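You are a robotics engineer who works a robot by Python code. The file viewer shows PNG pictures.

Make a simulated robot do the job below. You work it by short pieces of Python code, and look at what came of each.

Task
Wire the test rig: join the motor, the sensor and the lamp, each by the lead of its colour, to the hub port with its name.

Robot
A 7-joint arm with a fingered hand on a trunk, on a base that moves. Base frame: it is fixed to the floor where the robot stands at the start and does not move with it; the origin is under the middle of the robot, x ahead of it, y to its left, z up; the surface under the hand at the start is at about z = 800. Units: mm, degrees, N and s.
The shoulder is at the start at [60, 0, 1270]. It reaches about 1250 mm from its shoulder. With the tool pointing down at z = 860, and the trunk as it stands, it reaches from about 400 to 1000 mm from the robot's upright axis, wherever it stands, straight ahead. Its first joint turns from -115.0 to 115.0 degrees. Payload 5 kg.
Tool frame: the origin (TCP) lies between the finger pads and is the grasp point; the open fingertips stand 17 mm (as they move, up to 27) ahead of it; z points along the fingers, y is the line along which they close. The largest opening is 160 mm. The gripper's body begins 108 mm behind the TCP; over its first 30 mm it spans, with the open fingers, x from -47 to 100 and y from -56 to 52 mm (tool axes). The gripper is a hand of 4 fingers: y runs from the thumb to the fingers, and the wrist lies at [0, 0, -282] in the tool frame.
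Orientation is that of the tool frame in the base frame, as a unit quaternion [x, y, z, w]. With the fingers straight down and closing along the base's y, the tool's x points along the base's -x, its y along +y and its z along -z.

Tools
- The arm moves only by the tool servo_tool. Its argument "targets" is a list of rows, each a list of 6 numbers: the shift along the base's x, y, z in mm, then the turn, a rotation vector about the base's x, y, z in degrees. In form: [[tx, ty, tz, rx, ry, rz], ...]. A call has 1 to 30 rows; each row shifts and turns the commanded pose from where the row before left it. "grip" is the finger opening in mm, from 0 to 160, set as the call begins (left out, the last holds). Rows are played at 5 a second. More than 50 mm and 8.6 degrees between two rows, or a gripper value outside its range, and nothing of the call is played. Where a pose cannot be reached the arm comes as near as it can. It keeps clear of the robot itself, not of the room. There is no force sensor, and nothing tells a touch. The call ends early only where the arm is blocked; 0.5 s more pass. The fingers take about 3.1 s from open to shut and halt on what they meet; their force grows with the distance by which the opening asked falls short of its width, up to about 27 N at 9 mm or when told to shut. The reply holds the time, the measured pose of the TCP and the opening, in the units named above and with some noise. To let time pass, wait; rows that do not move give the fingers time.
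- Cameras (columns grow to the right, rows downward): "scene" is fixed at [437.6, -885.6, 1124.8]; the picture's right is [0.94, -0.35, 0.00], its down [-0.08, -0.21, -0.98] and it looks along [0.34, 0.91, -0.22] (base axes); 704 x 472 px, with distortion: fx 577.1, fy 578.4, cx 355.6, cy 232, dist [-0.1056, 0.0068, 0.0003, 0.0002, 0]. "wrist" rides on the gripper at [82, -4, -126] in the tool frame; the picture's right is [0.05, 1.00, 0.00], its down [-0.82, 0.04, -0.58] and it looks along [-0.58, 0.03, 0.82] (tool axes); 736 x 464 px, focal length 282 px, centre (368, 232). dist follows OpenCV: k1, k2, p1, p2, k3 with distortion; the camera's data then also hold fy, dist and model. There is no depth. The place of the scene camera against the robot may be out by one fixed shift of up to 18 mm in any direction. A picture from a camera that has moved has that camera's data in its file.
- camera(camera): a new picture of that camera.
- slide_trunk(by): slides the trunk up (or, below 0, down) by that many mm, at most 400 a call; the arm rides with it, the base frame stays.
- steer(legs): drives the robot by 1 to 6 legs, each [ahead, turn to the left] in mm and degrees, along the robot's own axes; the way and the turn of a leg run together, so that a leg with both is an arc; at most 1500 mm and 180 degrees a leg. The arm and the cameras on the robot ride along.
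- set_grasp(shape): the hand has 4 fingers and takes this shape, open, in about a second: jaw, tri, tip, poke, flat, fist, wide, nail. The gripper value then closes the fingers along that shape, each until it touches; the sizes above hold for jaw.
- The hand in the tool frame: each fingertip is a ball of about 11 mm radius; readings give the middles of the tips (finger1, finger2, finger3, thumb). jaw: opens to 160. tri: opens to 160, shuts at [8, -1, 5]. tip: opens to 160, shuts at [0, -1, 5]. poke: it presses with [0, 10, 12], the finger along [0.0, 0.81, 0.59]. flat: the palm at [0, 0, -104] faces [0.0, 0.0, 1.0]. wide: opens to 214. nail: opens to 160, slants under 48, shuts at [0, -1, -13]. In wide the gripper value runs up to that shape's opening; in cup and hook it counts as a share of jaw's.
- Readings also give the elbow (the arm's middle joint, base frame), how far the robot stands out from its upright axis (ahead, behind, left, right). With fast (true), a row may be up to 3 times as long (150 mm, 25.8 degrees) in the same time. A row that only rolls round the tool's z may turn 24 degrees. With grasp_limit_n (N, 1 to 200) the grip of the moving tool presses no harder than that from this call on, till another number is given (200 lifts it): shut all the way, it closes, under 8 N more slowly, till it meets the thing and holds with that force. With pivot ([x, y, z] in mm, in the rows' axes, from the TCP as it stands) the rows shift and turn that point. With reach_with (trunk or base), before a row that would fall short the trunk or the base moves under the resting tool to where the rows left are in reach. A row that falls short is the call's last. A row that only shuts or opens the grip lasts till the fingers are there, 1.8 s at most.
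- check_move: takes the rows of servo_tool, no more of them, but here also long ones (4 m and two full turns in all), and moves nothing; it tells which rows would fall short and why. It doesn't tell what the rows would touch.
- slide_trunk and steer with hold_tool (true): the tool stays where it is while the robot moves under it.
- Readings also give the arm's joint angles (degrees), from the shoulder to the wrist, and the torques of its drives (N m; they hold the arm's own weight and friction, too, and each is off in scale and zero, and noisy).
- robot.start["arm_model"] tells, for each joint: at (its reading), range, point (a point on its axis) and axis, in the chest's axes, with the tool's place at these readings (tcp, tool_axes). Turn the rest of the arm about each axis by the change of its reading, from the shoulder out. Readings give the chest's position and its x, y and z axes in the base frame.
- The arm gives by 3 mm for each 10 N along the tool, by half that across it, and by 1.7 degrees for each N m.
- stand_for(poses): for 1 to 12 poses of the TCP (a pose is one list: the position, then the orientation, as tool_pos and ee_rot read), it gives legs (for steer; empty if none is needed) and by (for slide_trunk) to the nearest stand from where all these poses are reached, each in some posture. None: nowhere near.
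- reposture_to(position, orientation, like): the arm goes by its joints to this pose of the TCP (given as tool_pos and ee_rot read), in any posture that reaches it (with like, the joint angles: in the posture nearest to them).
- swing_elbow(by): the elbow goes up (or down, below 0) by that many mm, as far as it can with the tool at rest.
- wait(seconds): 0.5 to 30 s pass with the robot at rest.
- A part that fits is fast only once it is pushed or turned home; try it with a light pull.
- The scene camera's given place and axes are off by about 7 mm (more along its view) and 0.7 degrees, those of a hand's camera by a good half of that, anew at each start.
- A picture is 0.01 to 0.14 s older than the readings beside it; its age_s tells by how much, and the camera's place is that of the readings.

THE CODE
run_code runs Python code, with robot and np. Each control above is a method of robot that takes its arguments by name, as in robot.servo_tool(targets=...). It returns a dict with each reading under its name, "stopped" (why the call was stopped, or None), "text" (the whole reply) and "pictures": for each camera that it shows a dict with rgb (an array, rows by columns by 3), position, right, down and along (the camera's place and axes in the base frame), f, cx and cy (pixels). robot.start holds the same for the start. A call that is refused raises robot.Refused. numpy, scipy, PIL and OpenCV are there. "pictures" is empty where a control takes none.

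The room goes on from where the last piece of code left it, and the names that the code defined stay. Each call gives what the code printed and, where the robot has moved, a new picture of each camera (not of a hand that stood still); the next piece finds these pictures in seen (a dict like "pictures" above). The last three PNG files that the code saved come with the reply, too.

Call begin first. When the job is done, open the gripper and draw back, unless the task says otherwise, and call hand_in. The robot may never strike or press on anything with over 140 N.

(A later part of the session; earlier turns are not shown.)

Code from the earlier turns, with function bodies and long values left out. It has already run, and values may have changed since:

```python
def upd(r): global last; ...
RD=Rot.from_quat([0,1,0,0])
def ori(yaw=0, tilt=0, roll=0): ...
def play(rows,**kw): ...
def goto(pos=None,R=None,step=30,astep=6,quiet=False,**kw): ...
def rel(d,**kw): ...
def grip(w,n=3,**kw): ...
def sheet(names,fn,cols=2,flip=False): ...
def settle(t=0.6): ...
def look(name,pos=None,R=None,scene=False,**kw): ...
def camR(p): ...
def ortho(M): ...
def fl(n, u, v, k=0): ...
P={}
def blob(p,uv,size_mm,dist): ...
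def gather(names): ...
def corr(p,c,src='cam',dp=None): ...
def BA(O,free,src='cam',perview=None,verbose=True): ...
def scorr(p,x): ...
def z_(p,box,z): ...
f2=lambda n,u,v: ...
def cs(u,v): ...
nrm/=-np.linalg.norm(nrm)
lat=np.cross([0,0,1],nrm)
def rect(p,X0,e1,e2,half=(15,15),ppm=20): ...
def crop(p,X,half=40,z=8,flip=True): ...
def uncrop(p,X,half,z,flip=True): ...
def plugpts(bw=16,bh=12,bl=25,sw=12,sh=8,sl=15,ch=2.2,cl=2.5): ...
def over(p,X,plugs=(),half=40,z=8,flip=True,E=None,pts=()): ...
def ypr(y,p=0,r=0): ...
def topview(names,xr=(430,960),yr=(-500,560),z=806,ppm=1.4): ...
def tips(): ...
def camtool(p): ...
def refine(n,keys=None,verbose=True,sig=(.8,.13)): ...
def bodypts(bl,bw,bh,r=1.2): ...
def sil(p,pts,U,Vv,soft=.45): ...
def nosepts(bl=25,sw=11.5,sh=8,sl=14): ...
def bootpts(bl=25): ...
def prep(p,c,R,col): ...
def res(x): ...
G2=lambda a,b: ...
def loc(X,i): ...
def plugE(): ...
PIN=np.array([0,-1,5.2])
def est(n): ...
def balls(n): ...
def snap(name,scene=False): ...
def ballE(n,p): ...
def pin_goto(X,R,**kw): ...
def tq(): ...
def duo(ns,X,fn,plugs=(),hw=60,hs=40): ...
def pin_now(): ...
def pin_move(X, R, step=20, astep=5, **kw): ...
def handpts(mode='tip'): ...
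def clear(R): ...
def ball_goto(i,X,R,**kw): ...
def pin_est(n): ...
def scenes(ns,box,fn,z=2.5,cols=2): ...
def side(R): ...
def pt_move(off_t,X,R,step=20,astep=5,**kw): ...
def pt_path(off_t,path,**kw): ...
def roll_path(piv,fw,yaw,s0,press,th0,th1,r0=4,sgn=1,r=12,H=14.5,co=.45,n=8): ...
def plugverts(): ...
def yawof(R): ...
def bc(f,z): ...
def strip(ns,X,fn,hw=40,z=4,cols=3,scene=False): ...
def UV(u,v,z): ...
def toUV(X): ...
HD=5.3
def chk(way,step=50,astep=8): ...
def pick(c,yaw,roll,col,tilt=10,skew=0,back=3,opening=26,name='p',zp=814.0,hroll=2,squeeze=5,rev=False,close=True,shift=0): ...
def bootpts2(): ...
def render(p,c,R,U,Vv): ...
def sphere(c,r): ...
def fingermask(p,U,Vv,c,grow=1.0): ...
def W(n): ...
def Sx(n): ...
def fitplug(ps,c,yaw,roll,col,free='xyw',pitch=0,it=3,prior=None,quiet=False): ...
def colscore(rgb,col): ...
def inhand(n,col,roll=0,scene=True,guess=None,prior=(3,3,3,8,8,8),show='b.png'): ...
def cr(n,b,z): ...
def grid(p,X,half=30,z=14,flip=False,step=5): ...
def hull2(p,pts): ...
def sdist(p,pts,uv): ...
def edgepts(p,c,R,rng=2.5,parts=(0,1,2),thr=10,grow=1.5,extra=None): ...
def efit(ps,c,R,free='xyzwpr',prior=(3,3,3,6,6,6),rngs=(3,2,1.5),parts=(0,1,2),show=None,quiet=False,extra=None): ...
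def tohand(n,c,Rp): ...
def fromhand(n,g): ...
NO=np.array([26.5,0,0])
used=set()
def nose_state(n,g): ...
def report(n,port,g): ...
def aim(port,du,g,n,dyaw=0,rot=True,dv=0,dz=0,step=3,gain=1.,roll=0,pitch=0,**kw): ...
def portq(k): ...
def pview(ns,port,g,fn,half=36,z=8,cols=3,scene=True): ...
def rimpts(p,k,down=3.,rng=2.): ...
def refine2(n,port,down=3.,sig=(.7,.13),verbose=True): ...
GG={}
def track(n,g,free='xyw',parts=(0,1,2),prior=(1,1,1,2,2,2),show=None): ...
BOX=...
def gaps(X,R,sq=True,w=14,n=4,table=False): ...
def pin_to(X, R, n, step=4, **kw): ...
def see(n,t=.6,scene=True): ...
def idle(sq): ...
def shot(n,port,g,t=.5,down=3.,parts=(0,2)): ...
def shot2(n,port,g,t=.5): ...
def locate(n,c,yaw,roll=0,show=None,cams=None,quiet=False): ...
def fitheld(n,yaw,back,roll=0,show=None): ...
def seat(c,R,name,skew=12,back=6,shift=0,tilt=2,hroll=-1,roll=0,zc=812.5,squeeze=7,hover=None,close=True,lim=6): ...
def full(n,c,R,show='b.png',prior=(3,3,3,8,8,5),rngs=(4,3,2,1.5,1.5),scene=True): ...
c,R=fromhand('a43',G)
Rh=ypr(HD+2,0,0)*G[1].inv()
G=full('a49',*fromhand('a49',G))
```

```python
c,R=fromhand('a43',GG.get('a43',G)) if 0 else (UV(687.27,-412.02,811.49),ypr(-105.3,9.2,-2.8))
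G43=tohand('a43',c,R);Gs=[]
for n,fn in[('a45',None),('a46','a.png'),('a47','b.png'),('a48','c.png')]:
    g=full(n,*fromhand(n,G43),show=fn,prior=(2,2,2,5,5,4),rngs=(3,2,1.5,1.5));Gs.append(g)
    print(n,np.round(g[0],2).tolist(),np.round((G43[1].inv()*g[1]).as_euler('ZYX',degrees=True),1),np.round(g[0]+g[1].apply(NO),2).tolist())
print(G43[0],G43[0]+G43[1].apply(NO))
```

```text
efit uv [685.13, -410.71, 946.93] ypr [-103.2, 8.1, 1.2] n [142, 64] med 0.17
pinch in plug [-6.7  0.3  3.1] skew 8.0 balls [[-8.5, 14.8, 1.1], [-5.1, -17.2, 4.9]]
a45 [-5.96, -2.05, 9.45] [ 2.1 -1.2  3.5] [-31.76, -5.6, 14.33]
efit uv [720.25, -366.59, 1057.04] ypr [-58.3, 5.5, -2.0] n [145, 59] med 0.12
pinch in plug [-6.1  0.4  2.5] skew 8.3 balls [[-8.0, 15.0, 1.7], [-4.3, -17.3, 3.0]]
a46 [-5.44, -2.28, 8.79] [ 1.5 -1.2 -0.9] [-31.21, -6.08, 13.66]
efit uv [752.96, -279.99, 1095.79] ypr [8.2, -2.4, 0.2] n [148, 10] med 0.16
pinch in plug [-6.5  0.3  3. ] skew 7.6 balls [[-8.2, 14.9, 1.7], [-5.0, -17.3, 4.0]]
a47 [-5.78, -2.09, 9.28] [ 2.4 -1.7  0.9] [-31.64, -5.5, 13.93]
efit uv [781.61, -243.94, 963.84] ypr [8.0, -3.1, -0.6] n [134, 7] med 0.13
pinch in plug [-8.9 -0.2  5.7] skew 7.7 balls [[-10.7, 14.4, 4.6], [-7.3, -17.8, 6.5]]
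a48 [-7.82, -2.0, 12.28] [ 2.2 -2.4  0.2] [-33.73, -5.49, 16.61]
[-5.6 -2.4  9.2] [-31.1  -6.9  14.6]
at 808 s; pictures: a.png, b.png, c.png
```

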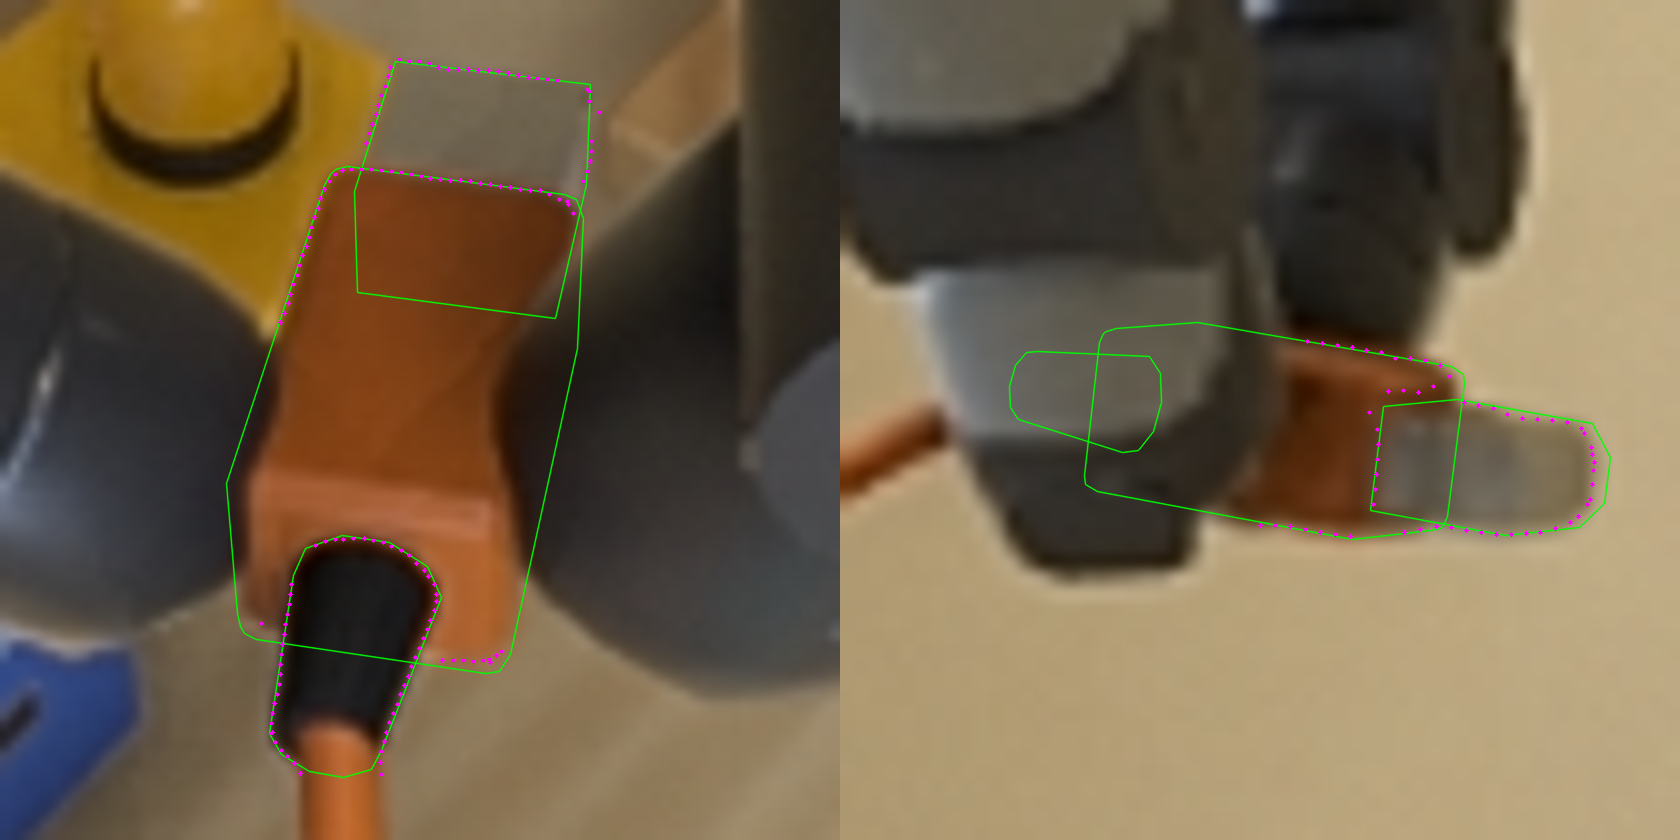

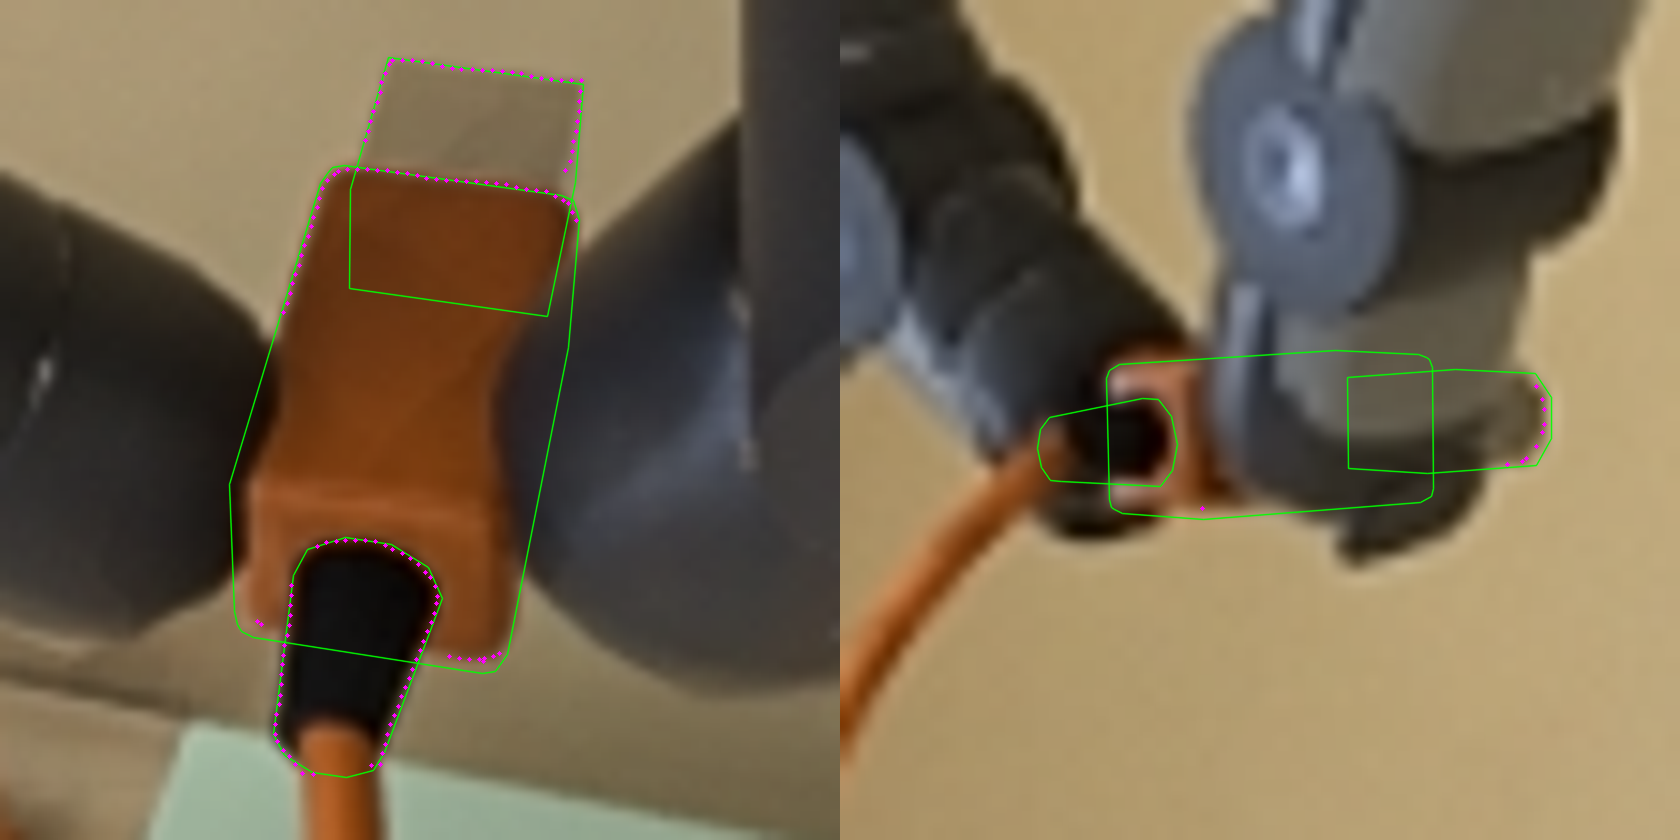

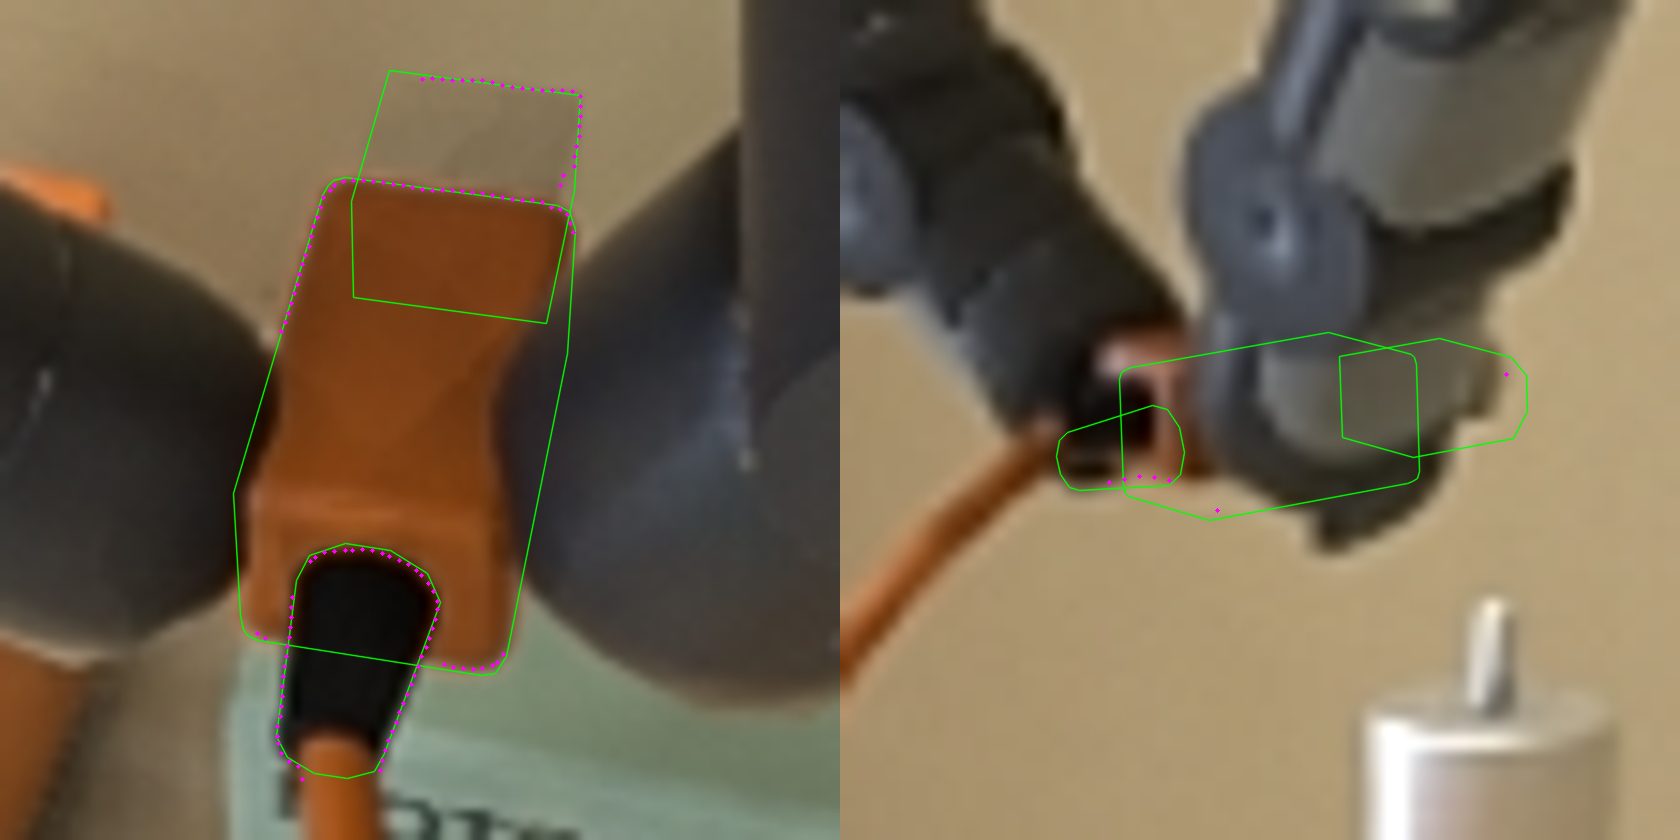

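```python
G=(np.array([-5.5,-2.15,8.85]),G43[1]*ypr(2.2,-1.3,0))
def addplug(k):
    v=toUV(P[k])[1];BOX['plug'+k]=(807,832.2,v-7.3,v+7.3,830.7,843.3);BOX['boot'+k]=(797,807,v-4,v+4,833,841)
addplug('M')
def handfor(port,du,g,dyaw=0,pitch=0,roll=0):
    Rp=ypr(HD+dyaw,pitch,roll);R=Rp*g[1].inv();t=P[port]+nrm*du-Rp.apply(NO)-R.apply(g[0]);return t+R.apply(PIN),R
for dy in(0,2,4):
    for du in(6,9): print(dy,du,gaps(*handfor('hM',du,G,dy,-1),True,w=10,n=4))
print(last['fingertips'])
refine('a49',keys=[k for k in P if k not in used]);report('a49','hM',G)
aim('hM',-14,G,'a49',dyaw=3,pitch=-1,step=5);shot('a50','hM',G)
aim('hM',-5,G,'a50',dyaw=3,pitch=-1,gain=.8);shot('a51','hM',G)
pview(['a50','a51'],'hM',G,'a.png',z=9)
```

```text
0 6 [(-0.9, 'iF', 'plugM'), (0.8, 'iF', 'Mbox'), (2.1, 'iR', 'rgear'), (2.7, 'iFd', 'Mbox')]
0 9 [(-2.2, 'iF', 'Mbox'), (-0.9, 'iF', 'plugM'), (-0.1, 'iFd', 'Mbox'), (0.9, 'iFm', 'Mbox')]
2 6 [(-1.5, 'iF', 'plugM'), (2.0, 'iR', 'rgear'), (4.3, 'iF', 'Mbox'), (6.0, 'iFd', 'Mbox')]
2 9 [(-1.5, 'iF', 'plugM'), (1.3, 'iF', 'Mbox'), (2.3, 'iR', 'rgear'), (3.1, 'iFd', 'Mbox')]
4 6 [(-2.2, 'iF', 'plugM'), (2.0, 'iR', 'rgear'), (4.0, 'iF', 'bootM'), (7.7, 'iF', 'Mbox')]
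4 9 [(-2.2, 'iF', 'plugM'), (2.1, 'iR', 'rgear'), (4.7, 'iF', 'Mbox'), (5.8, 'iF', 'bootM')]
[[30.3, 107.6, -0.1], [0.0, 13.7, 6.3], [-29.5, 94.5, 4.1], [0.6, -18.7, 4.3]]
a49 ['hS', 'S'] [-0.18, 0.35, -0.04, 0.04, 0.02, -0.01] res 0.03
a49 nose-port [-23.44, -1.05, 35.29] ypr [2.8, -2.0, -0.7]
t 809.6 pos [ 802.1 -169.8  843.2] err [-3.1 -2.2 -2.2] rot err [-0.1 -0.4  0.2] w 11.7 q [  17.4   57.9    3.5   92.4    8.6   20.  -129.8] 
a50 nose-port [-14.21, -0.23, 1.78] ypr [3.2, -1.0, -0.1]
     slip [-0.49, -0.24] -0.6 tq [ -2.4 -46.5  -1.2 -10.9] w 11.7
t 811.3 pos [ 812.7 -165.5  841.8] err [-1.7  1.  -2.2] rot err [-0.2 -0.4  0.2] w 11.7 q [  17.    58.7    3.4   90.7    8.6   20.9 -129.2] 
a51 nose-port [-4.15, -0.03, -1.01] ypr [3.0, -1.0, 0.0]
     slip [-0.28, -0.28] -0.8 tq [ -1.1 -47.6  -3.  -10.6] w 11.7
Traceback (most recent call last):
  File "code111", line 13, in <module>
    pview(['a50','a51'],'hM',G,'a.png',z=9)
    ~~~~~^^^^^^^^^^^^^^^^^^^^^^^^^^^^^^^^^^
  File "code79", line 27, in pview
    Image.fromarray(np.vstack([np.hstack(A)]+([np.hstack(B)] if scene else []))).save(fn)
                    ~~~~~~~~~^^^^^^^^^^^^^^^^^^^^^^^^^^^^^^^^^^^^^^^^^^^^^^^^^^
ValueError: all the input array dimensions except for the concatenation axis must match exactly, but along dimension 1, the array at index 0 has size 1296 and the array at index 1 has size 1248
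at 812 s; pictures: scene, wrist
```

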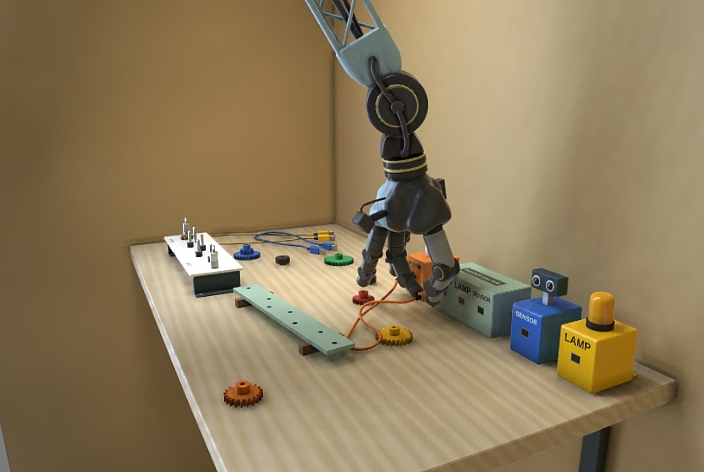

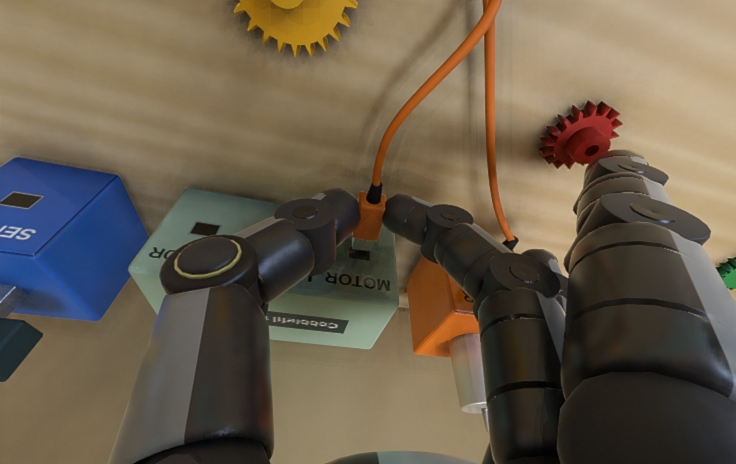

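```python
pview(['a50','a51'],'hM',G,'a.png',z=10)
scenes(['a48','a50','a51'],(335,255,425,325),'b.png',z=6,cols=3)
print([np.round(toUV(b),1).tolist() for b in balls('a51')])
```

```text
[[745.2, -141.2, 837.1], [792.9, -227.8, 837.0], [805.9, -141.0, 846.4], [797.8, -259.8, 838.9]]
at 812 s; pictures: a.png, b.png
```

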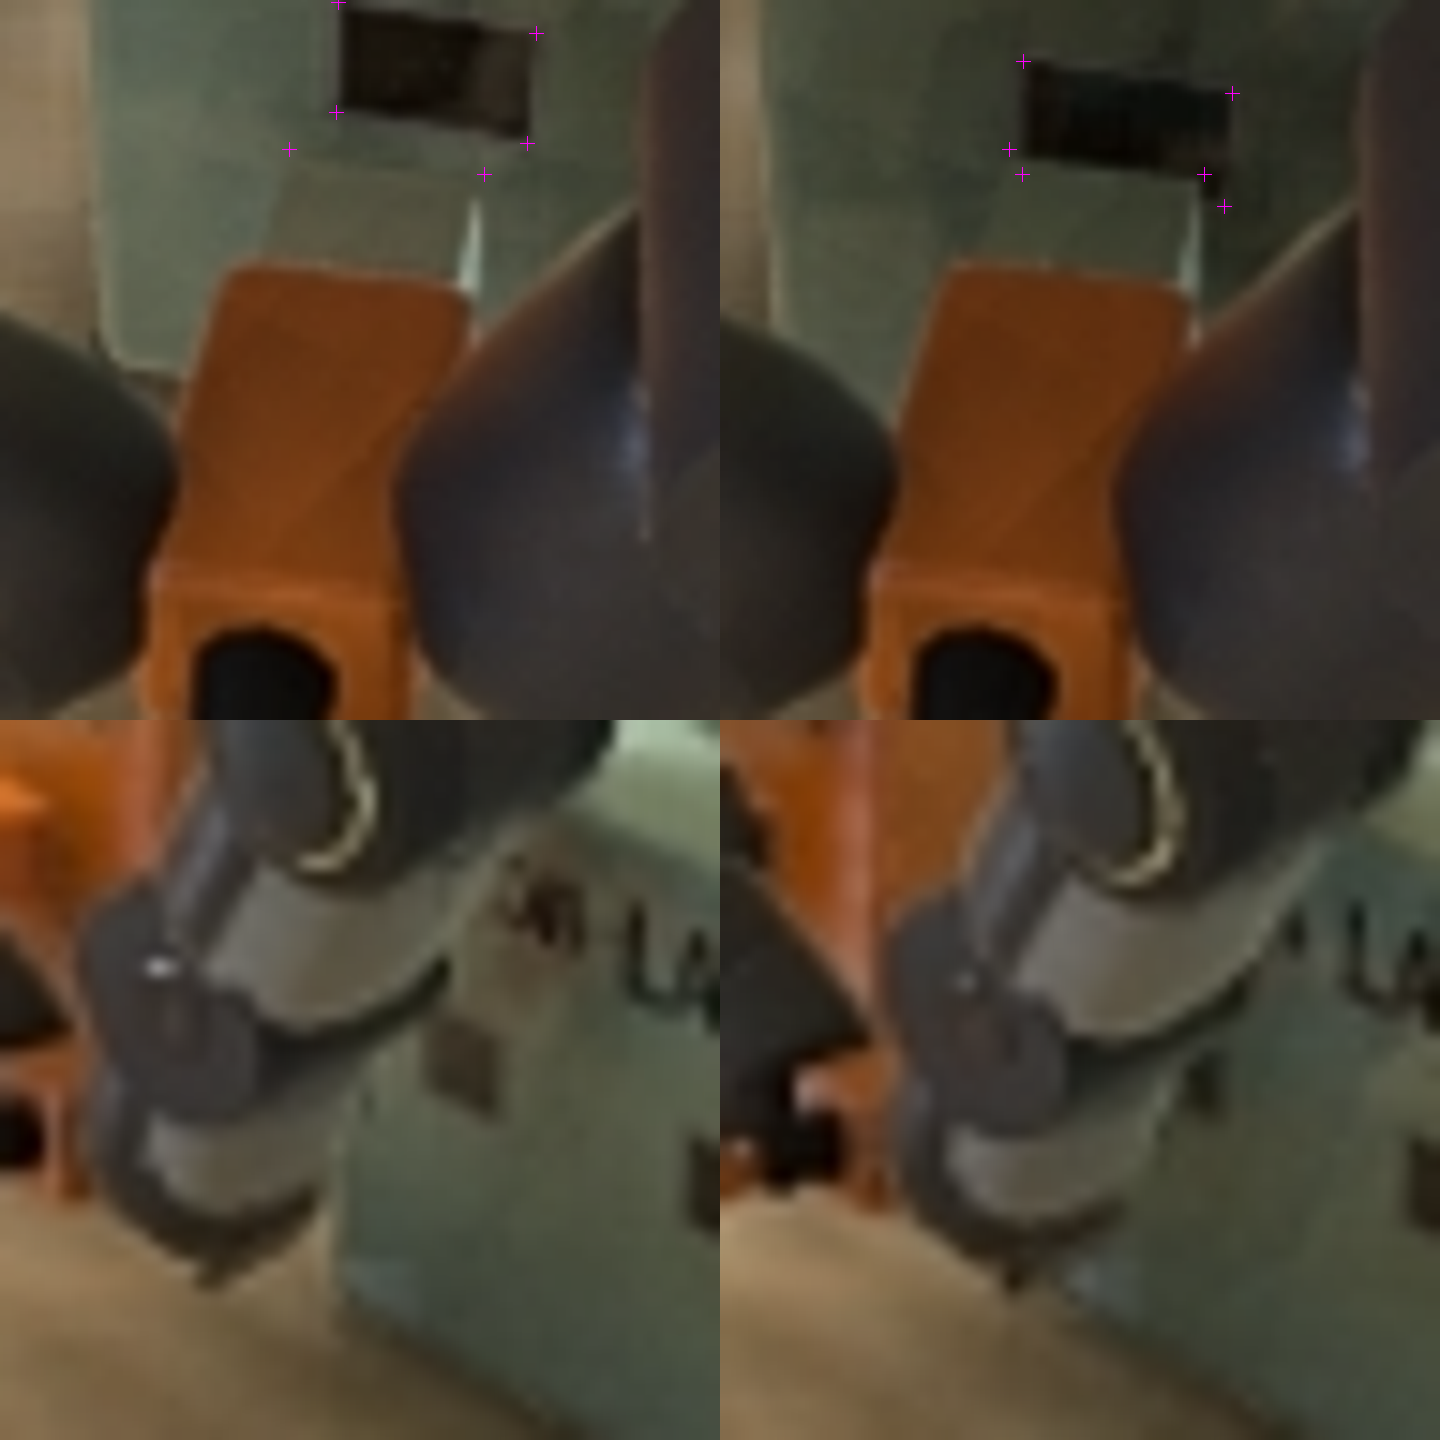

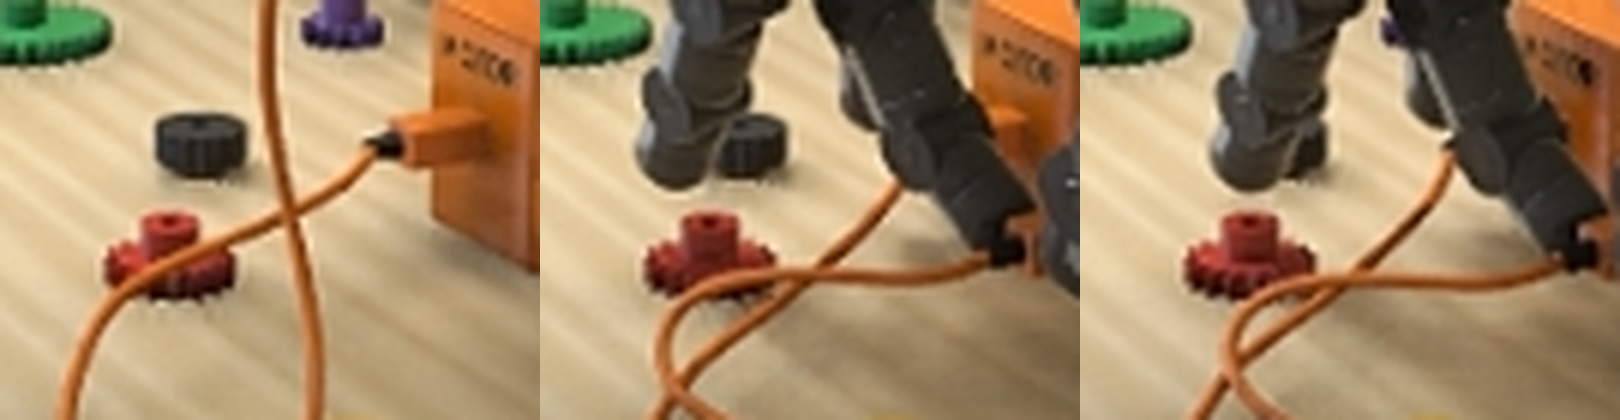

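```python
def enter(port,g,n,name,dus=(2,5,8),dyaw=0,pitch=0,roll=0,dv=0):
    ns=[]
    for i in range(3):
        aim(port,-1.8,g,n,rot=(i==0),gain=.75,dyaw=dyaw,pitch=pitch,roll=roll,dv=dv);n=name+'c%d'%i;e,s,a=shot(n,port,g,down=2)
        if last['width']<8 or s>1.5: print('SLIP');return [n]
        if abs(e[1]-dv)<.35 and abs(e[2])<.8: break
    ns=[n]
    for i,du in enumerate(dus):
        if i==0: aim(port,du,g,n,rot=False,gain=.7,step=1.5,dv=dv)
        else: rel(nrm*(du-dus[i-1]+.4),step=1.5,quiet=True)
        n=name+'i%d'%i;e,s,a=shot(n,port,g,down=0);ns.append(n)
        if s>1.3 or last['width']<8 or e[0]<du-2.2: print('STOP');break
    return ns
ns=enter('hM',G,'a51','a6',dyaw=2.5,pitch=-.5,roll=1,dv=.15)
pview(ns[-3:],'hM',G,'a.png',z=8)
print([np.round(toUV(b),1).tolist() for b in balls(ns[-1])])
```

```text
t 812.5 pos [ 813.9 -167.6  844.4] err [-2.8 -1.7 -0.6] rot err [-0.1 -0.5  0.1] w 12.2 q [  17.4   58.9    3.8   89.9    8.9   22.1 -128.9] 
a6c0 nose-port [-1.91, 0.39, -0.67] ypr [2.4, -0.8, 1.0]
     slip [0.05, -0.34] -0.6 tq [ -1.4 -46.5  -1.8 -11.3] w 12.2
t 814.0 pos [ 818.2 -165.6  841.9] err [-2.4  0.2 -3.6] rot err [-0.1 -0.5  0.1] w 12.2 q [  17.3   59.2    3.8   89.2    8.9   22.5 -128.8] 
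a6i0 nose-port [1.4, 0.3, -0.07] ypr [2.3, -0.7, 1.1]
     slip [0.06, -0.11] 0.2 tq [ -2.5 -46.   -1.  -11.6] w 12.2
a6i1 nose-port [5.21, -0.53, 0.12] ypr [2.4, -0.7, 1.0]
     slip [-0.17, -0.04] 0.5 tq [ -4.4 -48.4  -1.5 -12.3] w 12.3
a6i2 nose-port [6.23, -0.29, 0.29] ypr [2.4, -0.7, 1.1]
     slip [-0.23, 0.02] 0.6 tq [ -3.2 -48.   -1.5 -14.5] w 12.3
[[756.6, -140.6, 840.7], [802.4, -227.0, 840.4], [818.0, -142.5, 848.3], [808.0, -259.8, 840.0]]
at 817 s; pictures: scene, wrist, a.png
```

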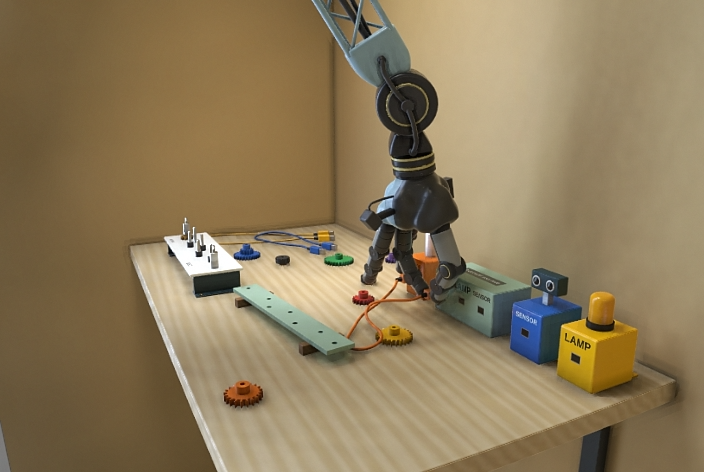

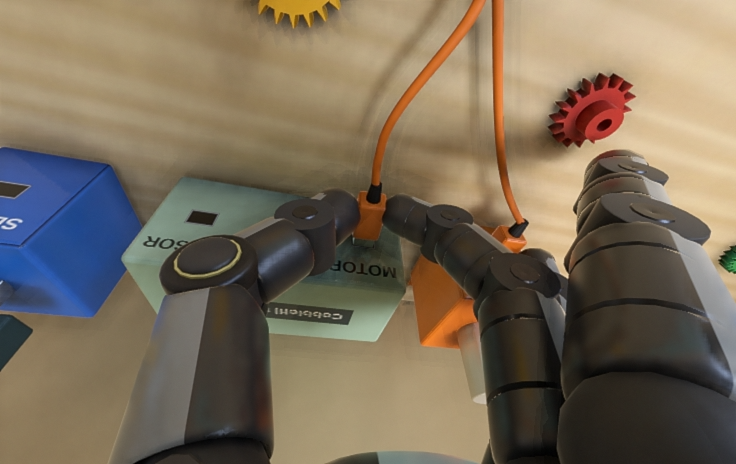

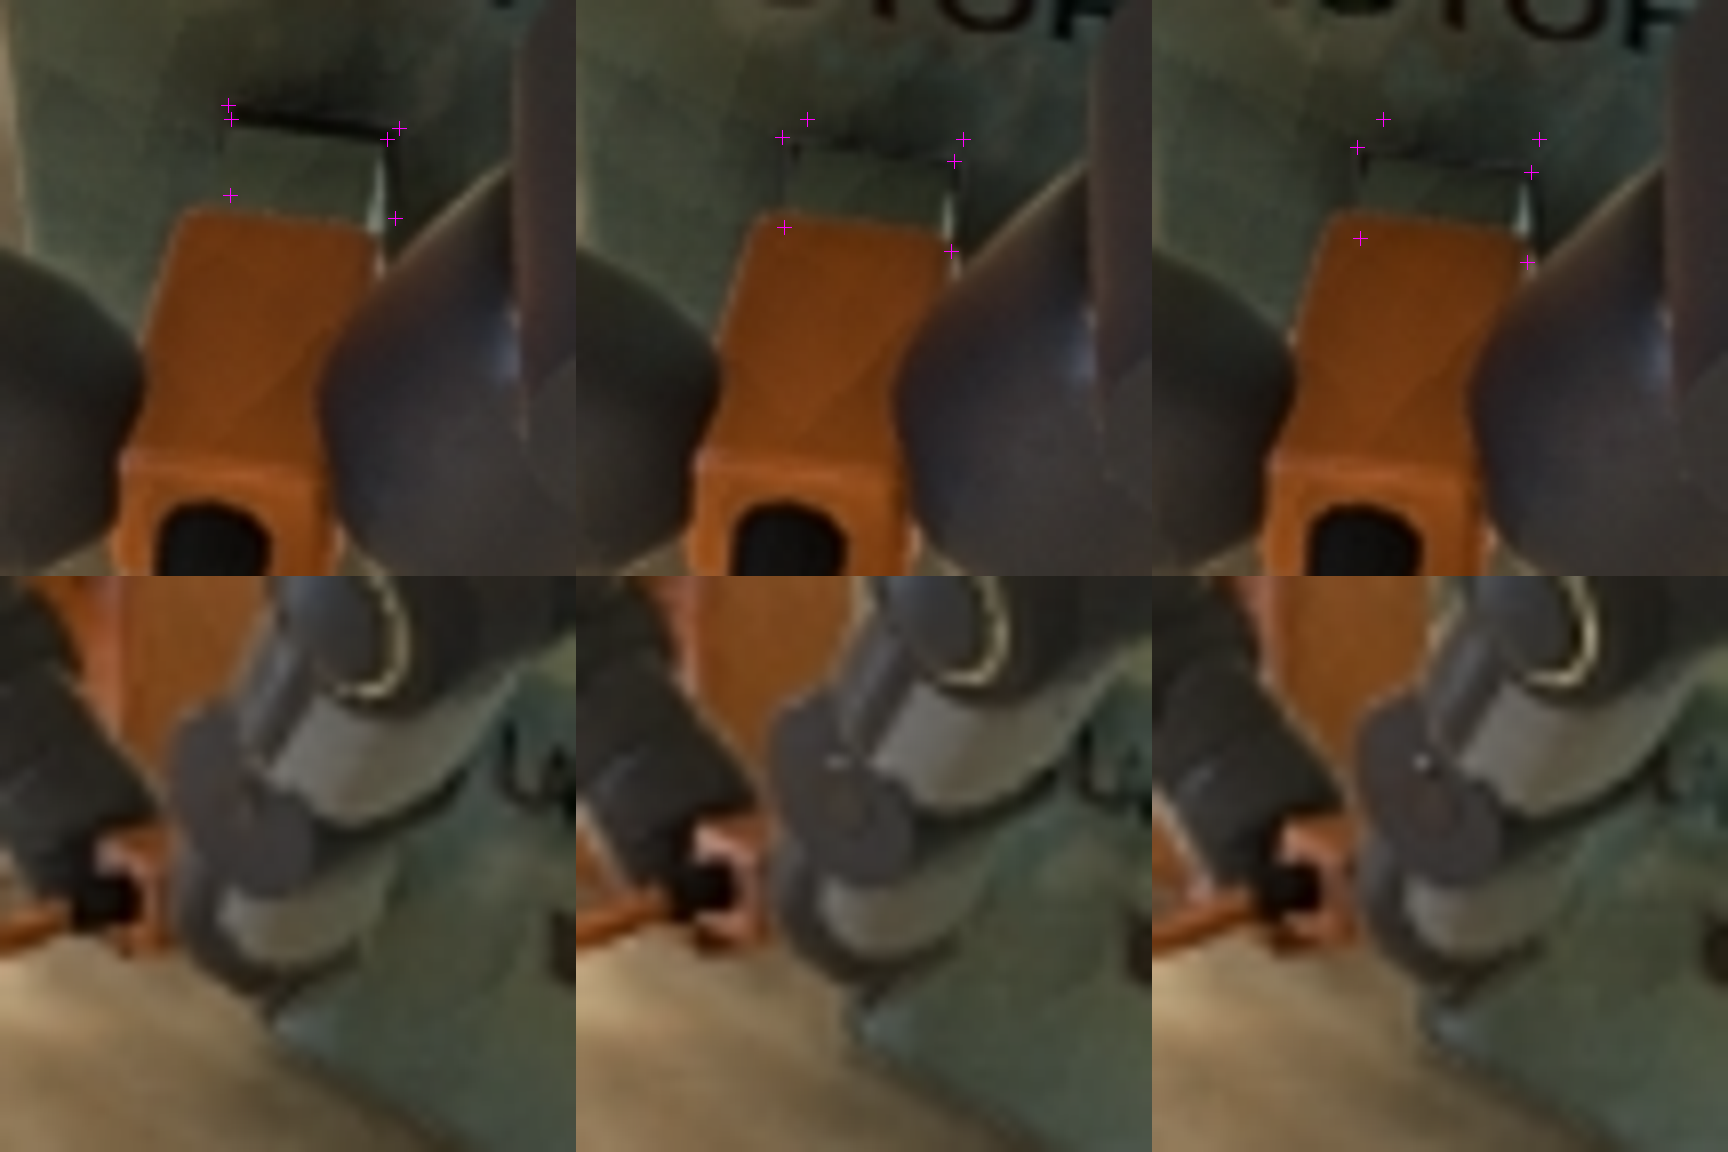

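```python
rel(nrm*2.8,step=1.4,quiet=True);e,s,a=shot('a6i3','hM',G,down=0)
print(toUV(pin_now())-toUV(pin_est('a6i3')),toUV(pin_now())[0]-toUV(pin_est('a6i3'))[0])
rel(-nrm*2.5,quiet=True);grip(26,5,grasp_limit_n=200);used.add('hM');see('a70')
pin_move(pin_now()+[0,0,26]-nrm*12,None,step=6);see('a71')
def depth(n,port,d0,show=None):
    c,R=efit([W(n)],P[port]+nrm*(d0-26.5),ypr(HD),'xyw',parts=(0,2),rngs=(4,3,2,1.5),show=show,quiet=True)
    e=toUV(c+R.apply(NO))-toUV(P[port]);print(n,'depth',round(e[0],2),'dv',round(e[1],2),'yaw',round(yawof(R)-HD,1));return c,R
c,R=depth('a71','hM',8,'b.png')
grip(5,8);see('a72',1.);print(last['fingertips'])
for tl in(20,30,35):
    print(tl,gaps(P['hM']+nrm*(-25-7)+[0,0,4.5],ori(HD+1,tl,0),False,5,n=5))
```

```text
a6i3 nose-port [8.97, -0.36, -0.43] ypr [2.4, -0.6, 0.7]
     slip [-0.29, -0.04] 0.4 tq [ -3.6 -48.1  -1.2 -14.8] w 12.3
[4.1 0.8 1.4] 4.09048413367384
t 821.5 pos [ 825.5 -164.3  842.4] err [-2.2  0.8 -3.1] rot err [-0.1 -0.5  0.1] w 25.8 q [  17.    59.6    3.6   88.     8.6   23.2 -128.3] 
a70 pinch [808.4, -242.3, 838.8] w 25.8 tq [ -1.9 -47.5  -1.9 -10.6]
t 823.5 pos [ 812.5 -167.6  869.7] err [-3.3 -1.4 -1.8] rot err [-0.1 -0.5  0.1] w 25.8 q [  17.    56.4    3.1   91.    10.    23.5 -129.5] 
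a71 pinch [796.5, -241.9, 866.3] w 25.8 tq [ -2.3 -44.7  -2.3 -12.5]
a71 depth 7.91 dv -0.54 yaw -2.9
t 826.5 pos [ 812.6 -167.8  869.6] err [-3.2 -1.6 -1.9] rot err [-0.1 -0.5  0.1] w 5.2 q [  17.    56.4    3.1   91.    10.    23.5 -129.4] 
a72 pinch [796.5, -241.9, 866.3] w 5.2 tq [ -2.8 -45.7  -2.1 -11.8]
[[29.6, 123.5, -14.2], [-0.3, 13.1, 5.4], [-30.6, 123.7, -14.2], [-0.1, -15.2, 3.4]]
20 [(7.8, 'iF', 'Mbox'), (18.6, 'iFd', 'Mbox'), (19.2, 'iR', 'rgear'), (19.8, 'th', 'hub'), (22.3, 'f', 'hub')]
30 [(12.3, 'iF', 'Mbox'), (13.5, 'iR', 'rgear'), (20.0, 'th', 'hub'), (22.4, 'f', 'hub'), (26.0, 'iFd', 'Mbox')]
35 [(10.9, 'iR', 'rgear'), (14.9, 'iF', 'Mbox'), (20.1, 'th', 'hub'), (22.4, 'f', 'hub'), (23.3, 'iRd', 'rgear')]
at 828 s; pictures: scene, wrist, b.png
```

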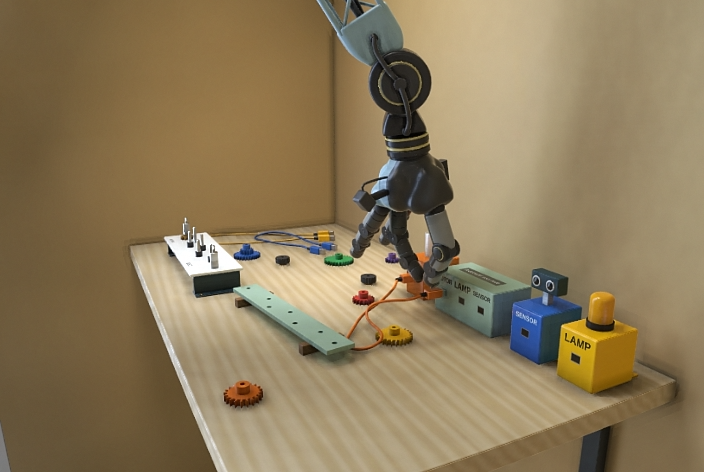

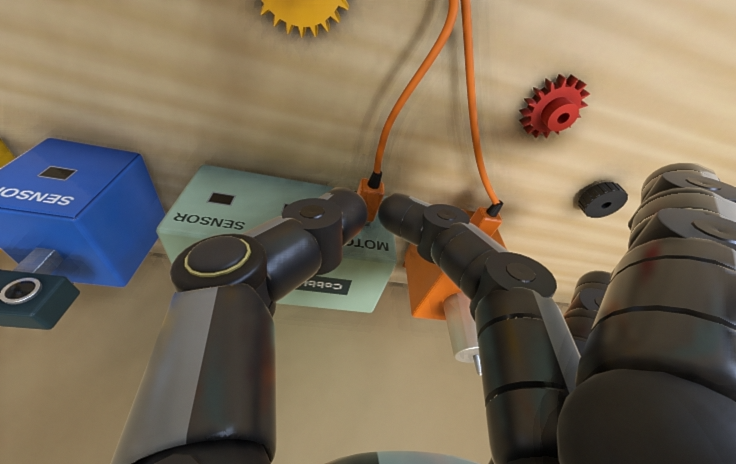

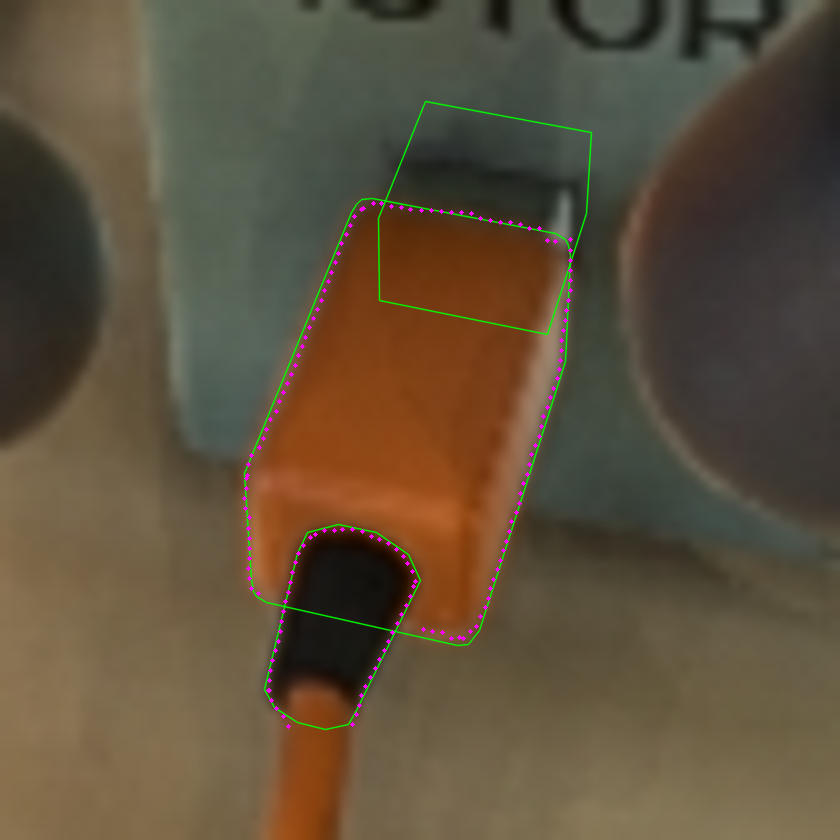

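```python
def pushhome(port,c,n,name,tilt=25,yaw=0,h=5.5,hroll=0,nmax=9):
    Rg=ori(HD+yaw,tilt,hroll);v=toUV(c)[1]*.5+toUV(P[port])[1]*.5-1.6;u0=toUV(c)[0]-24.5
    print('gaps at end',gaps(UV(801,v,837+h),Rg,False,5,n=3))
    pin_to(UV(u0,v,858),Rg,n,step=6);see(name+'0')
    pin_to(UV(u0,v,837+h),Rg,name+'0',step=4);see(name+'1');n=name+'1';t0=tq()[3];ns=[n]
    for i in range(nmax):
        q=toUV(pin_est(n));rel(nrm*(3.5 if i==0 else 2.2)+(lat*(v-q[1])+np.array([0,0,837+h-q[2]]))*.5,step=1.8,quiet=True)
        n=name+'p%d'%i;see(n,.5);ns.append(n);q=toUV(pin_est(n))
        if q[0]>802.5 or tq()[3]<t0-11 or last['fingertips'][2][1]<115: break
    print(last['fingertips']);return ns
ns=pushhome('hM',c,'a72','a8',nmax=7)
strip([ns[0]]+ns[-5:],P['hM']-nrm*15,'a.png',hw=45,z=6)
```

```text
gaps at end [(6.9, 'iF', 'Mbox'), (17.8, 'iR', 'rgear'), (19.3, 'th', 'hub')]
t 828.8 pos [ 804.4 -168.3  861. ] err [-2.9 -1.4 -1.8] rot err [-0.4 -0.3 -0.2] w 5.2 q [  25.8   55.6   12.9  102.7   13.7   -0.9 -129.6] 
a80 pinch [788.9, -243.0, 857.2] w 5.2 tq [ -1.2 -44.6   1.7  -8.4]
t 830.6 pos [ 804.8 -167.9  845.6] err [-2.6 -1.9 -2.5] rot err [-0.3 -0.2  0. ] w 5.3 q [  25.9   57.1   13.2  102.2   13.1   -1.8 -129.5] 
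a81 pinch [788.7, -241.6, 842.4] w 5.3 tq [ -2.3 -43.    0.6  -8.1]
a8p0 pinch [792.0, -241.5, 843.5] w 5.3 tq [ -2.8 -44.7   0.1  -9.4]
a8p1 pinch [792.8, -242.0, 842.4] w 3.9 tq [ -2.3 -44.2  -0.  -11.2]
a8p2 pinch [794.1, -241.3, 842.3] w 4.7 tq [ -3.5 -45.8   3.1 -12.5]
a8p3 pinch [795.9, -241.9, 842.6] w 4.7 tq [ -2.  -46.2   2.3 -14.7]
a8p4 pinch [796.2, -240.1, 842.1] w 4.3 tq [ -2.9 -47.7   3.1 -18.5]
a8p5 pinch [800.7, -242.0, 842.4] w 5.0 tq [ -1.8 -47.6   1.  -16. ]
a8p6 pinch [801.0, -241.5, 842.5] w 5.8 tq [ -3.9 -48.7   2.7 -16.9]
[[29.6, 123.5, -14.2], [0.4, 12.7, 5.7], [-30.6, 123.7, -14.2], [0.0, -16.1, 4.0]]
at 840 s; pictures: scene, wrist, a.png
```

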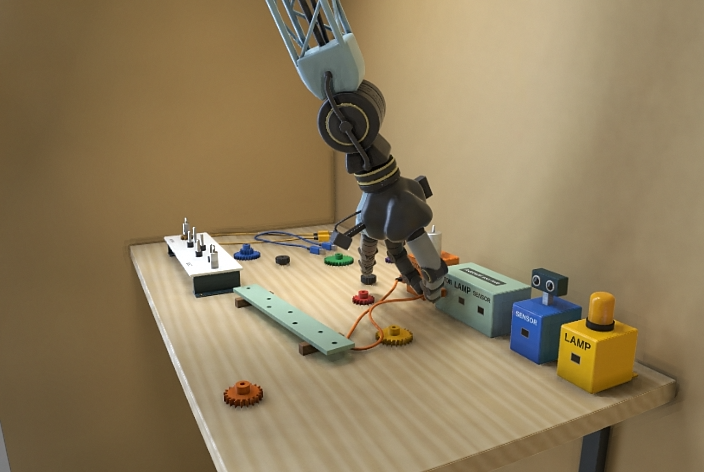

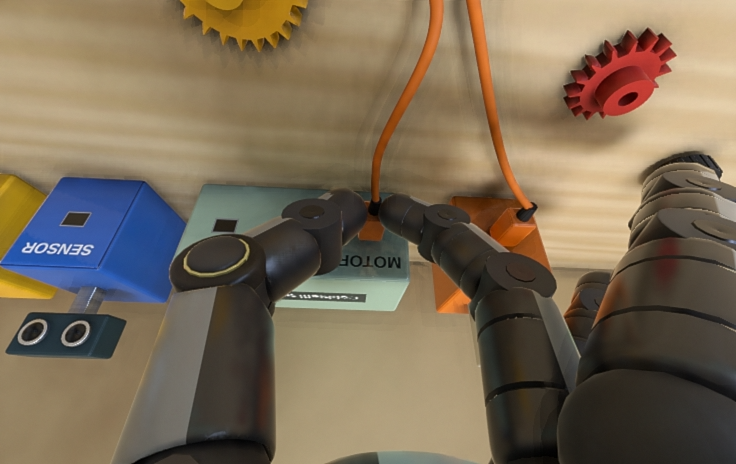

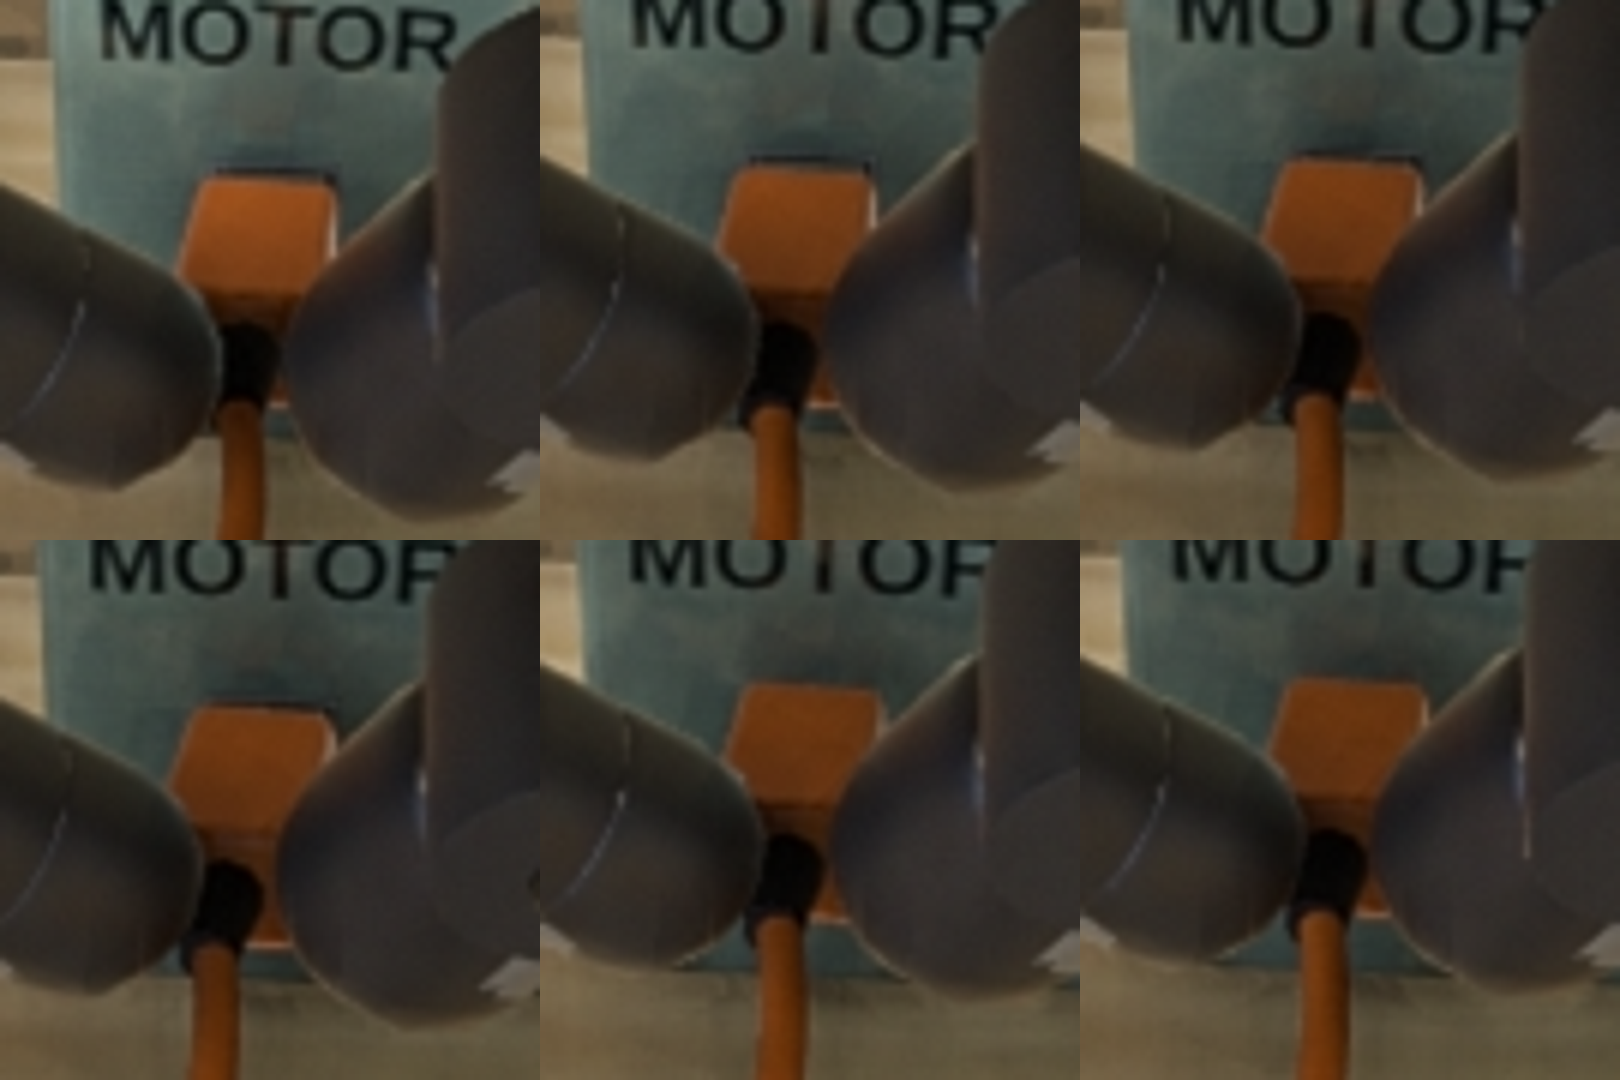

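```python
rel(nrm*2.5,step=1.3,quiet=True);see('a8q',.5)
rel(-nrm*12,step=4,quiet=True);pin_move(pin_now()+[0,0,25],None,step=6);grip(30,4)
pin_move(UV(805,-241,875),ori(HD,2,0),step=6);see('a90')
c,R=depth('a90','hM',14,'b.png');addplug('hM')
depth('a90','M',14)
```

```text
a8q pinch [801.4, -241.6, 842.4] w 6.0 tq [ -5.2 -48.5   4.2 -20. ]
t 844.0 pos [ 811.7 -169.4  871.1] err [-3.1 -2.  -1.9] rot err [-0.2 -0.3 -0.1] w 5.7 q [  25.2   54.9   12.4  101.9   12.4    0.6 -127.8] 
t 845.5 pos [ 811.7 -169.3  871.1] err [-3.1 -1.9 -1.9] rot err [-0.3 -0.3  0. ] w 30.6 q [  25.2   54.9   12.4  101.9   12.4    0.6 -127.8] 
t 847.0 pos [ 819.1 -166.5  878.7] err [-4.4 -1.8 -1.5] rot err [-0.2 -0.2  0.4] w 30.4 q [   7.3   58.7   -8.1   83.3   12.1   36.6 -116.6] 
a90 pinch [802.0, -242.3, 874.1] w 30.4 tq [ -2.  -48.   -4.6 -11.2]
a90 depth 13.6 dv -0.33 yaw 0.3
a90 depth 14.08 dv -0.64 yaw -0.3
at 848 s; pictures: scene, wrist, b.png
```

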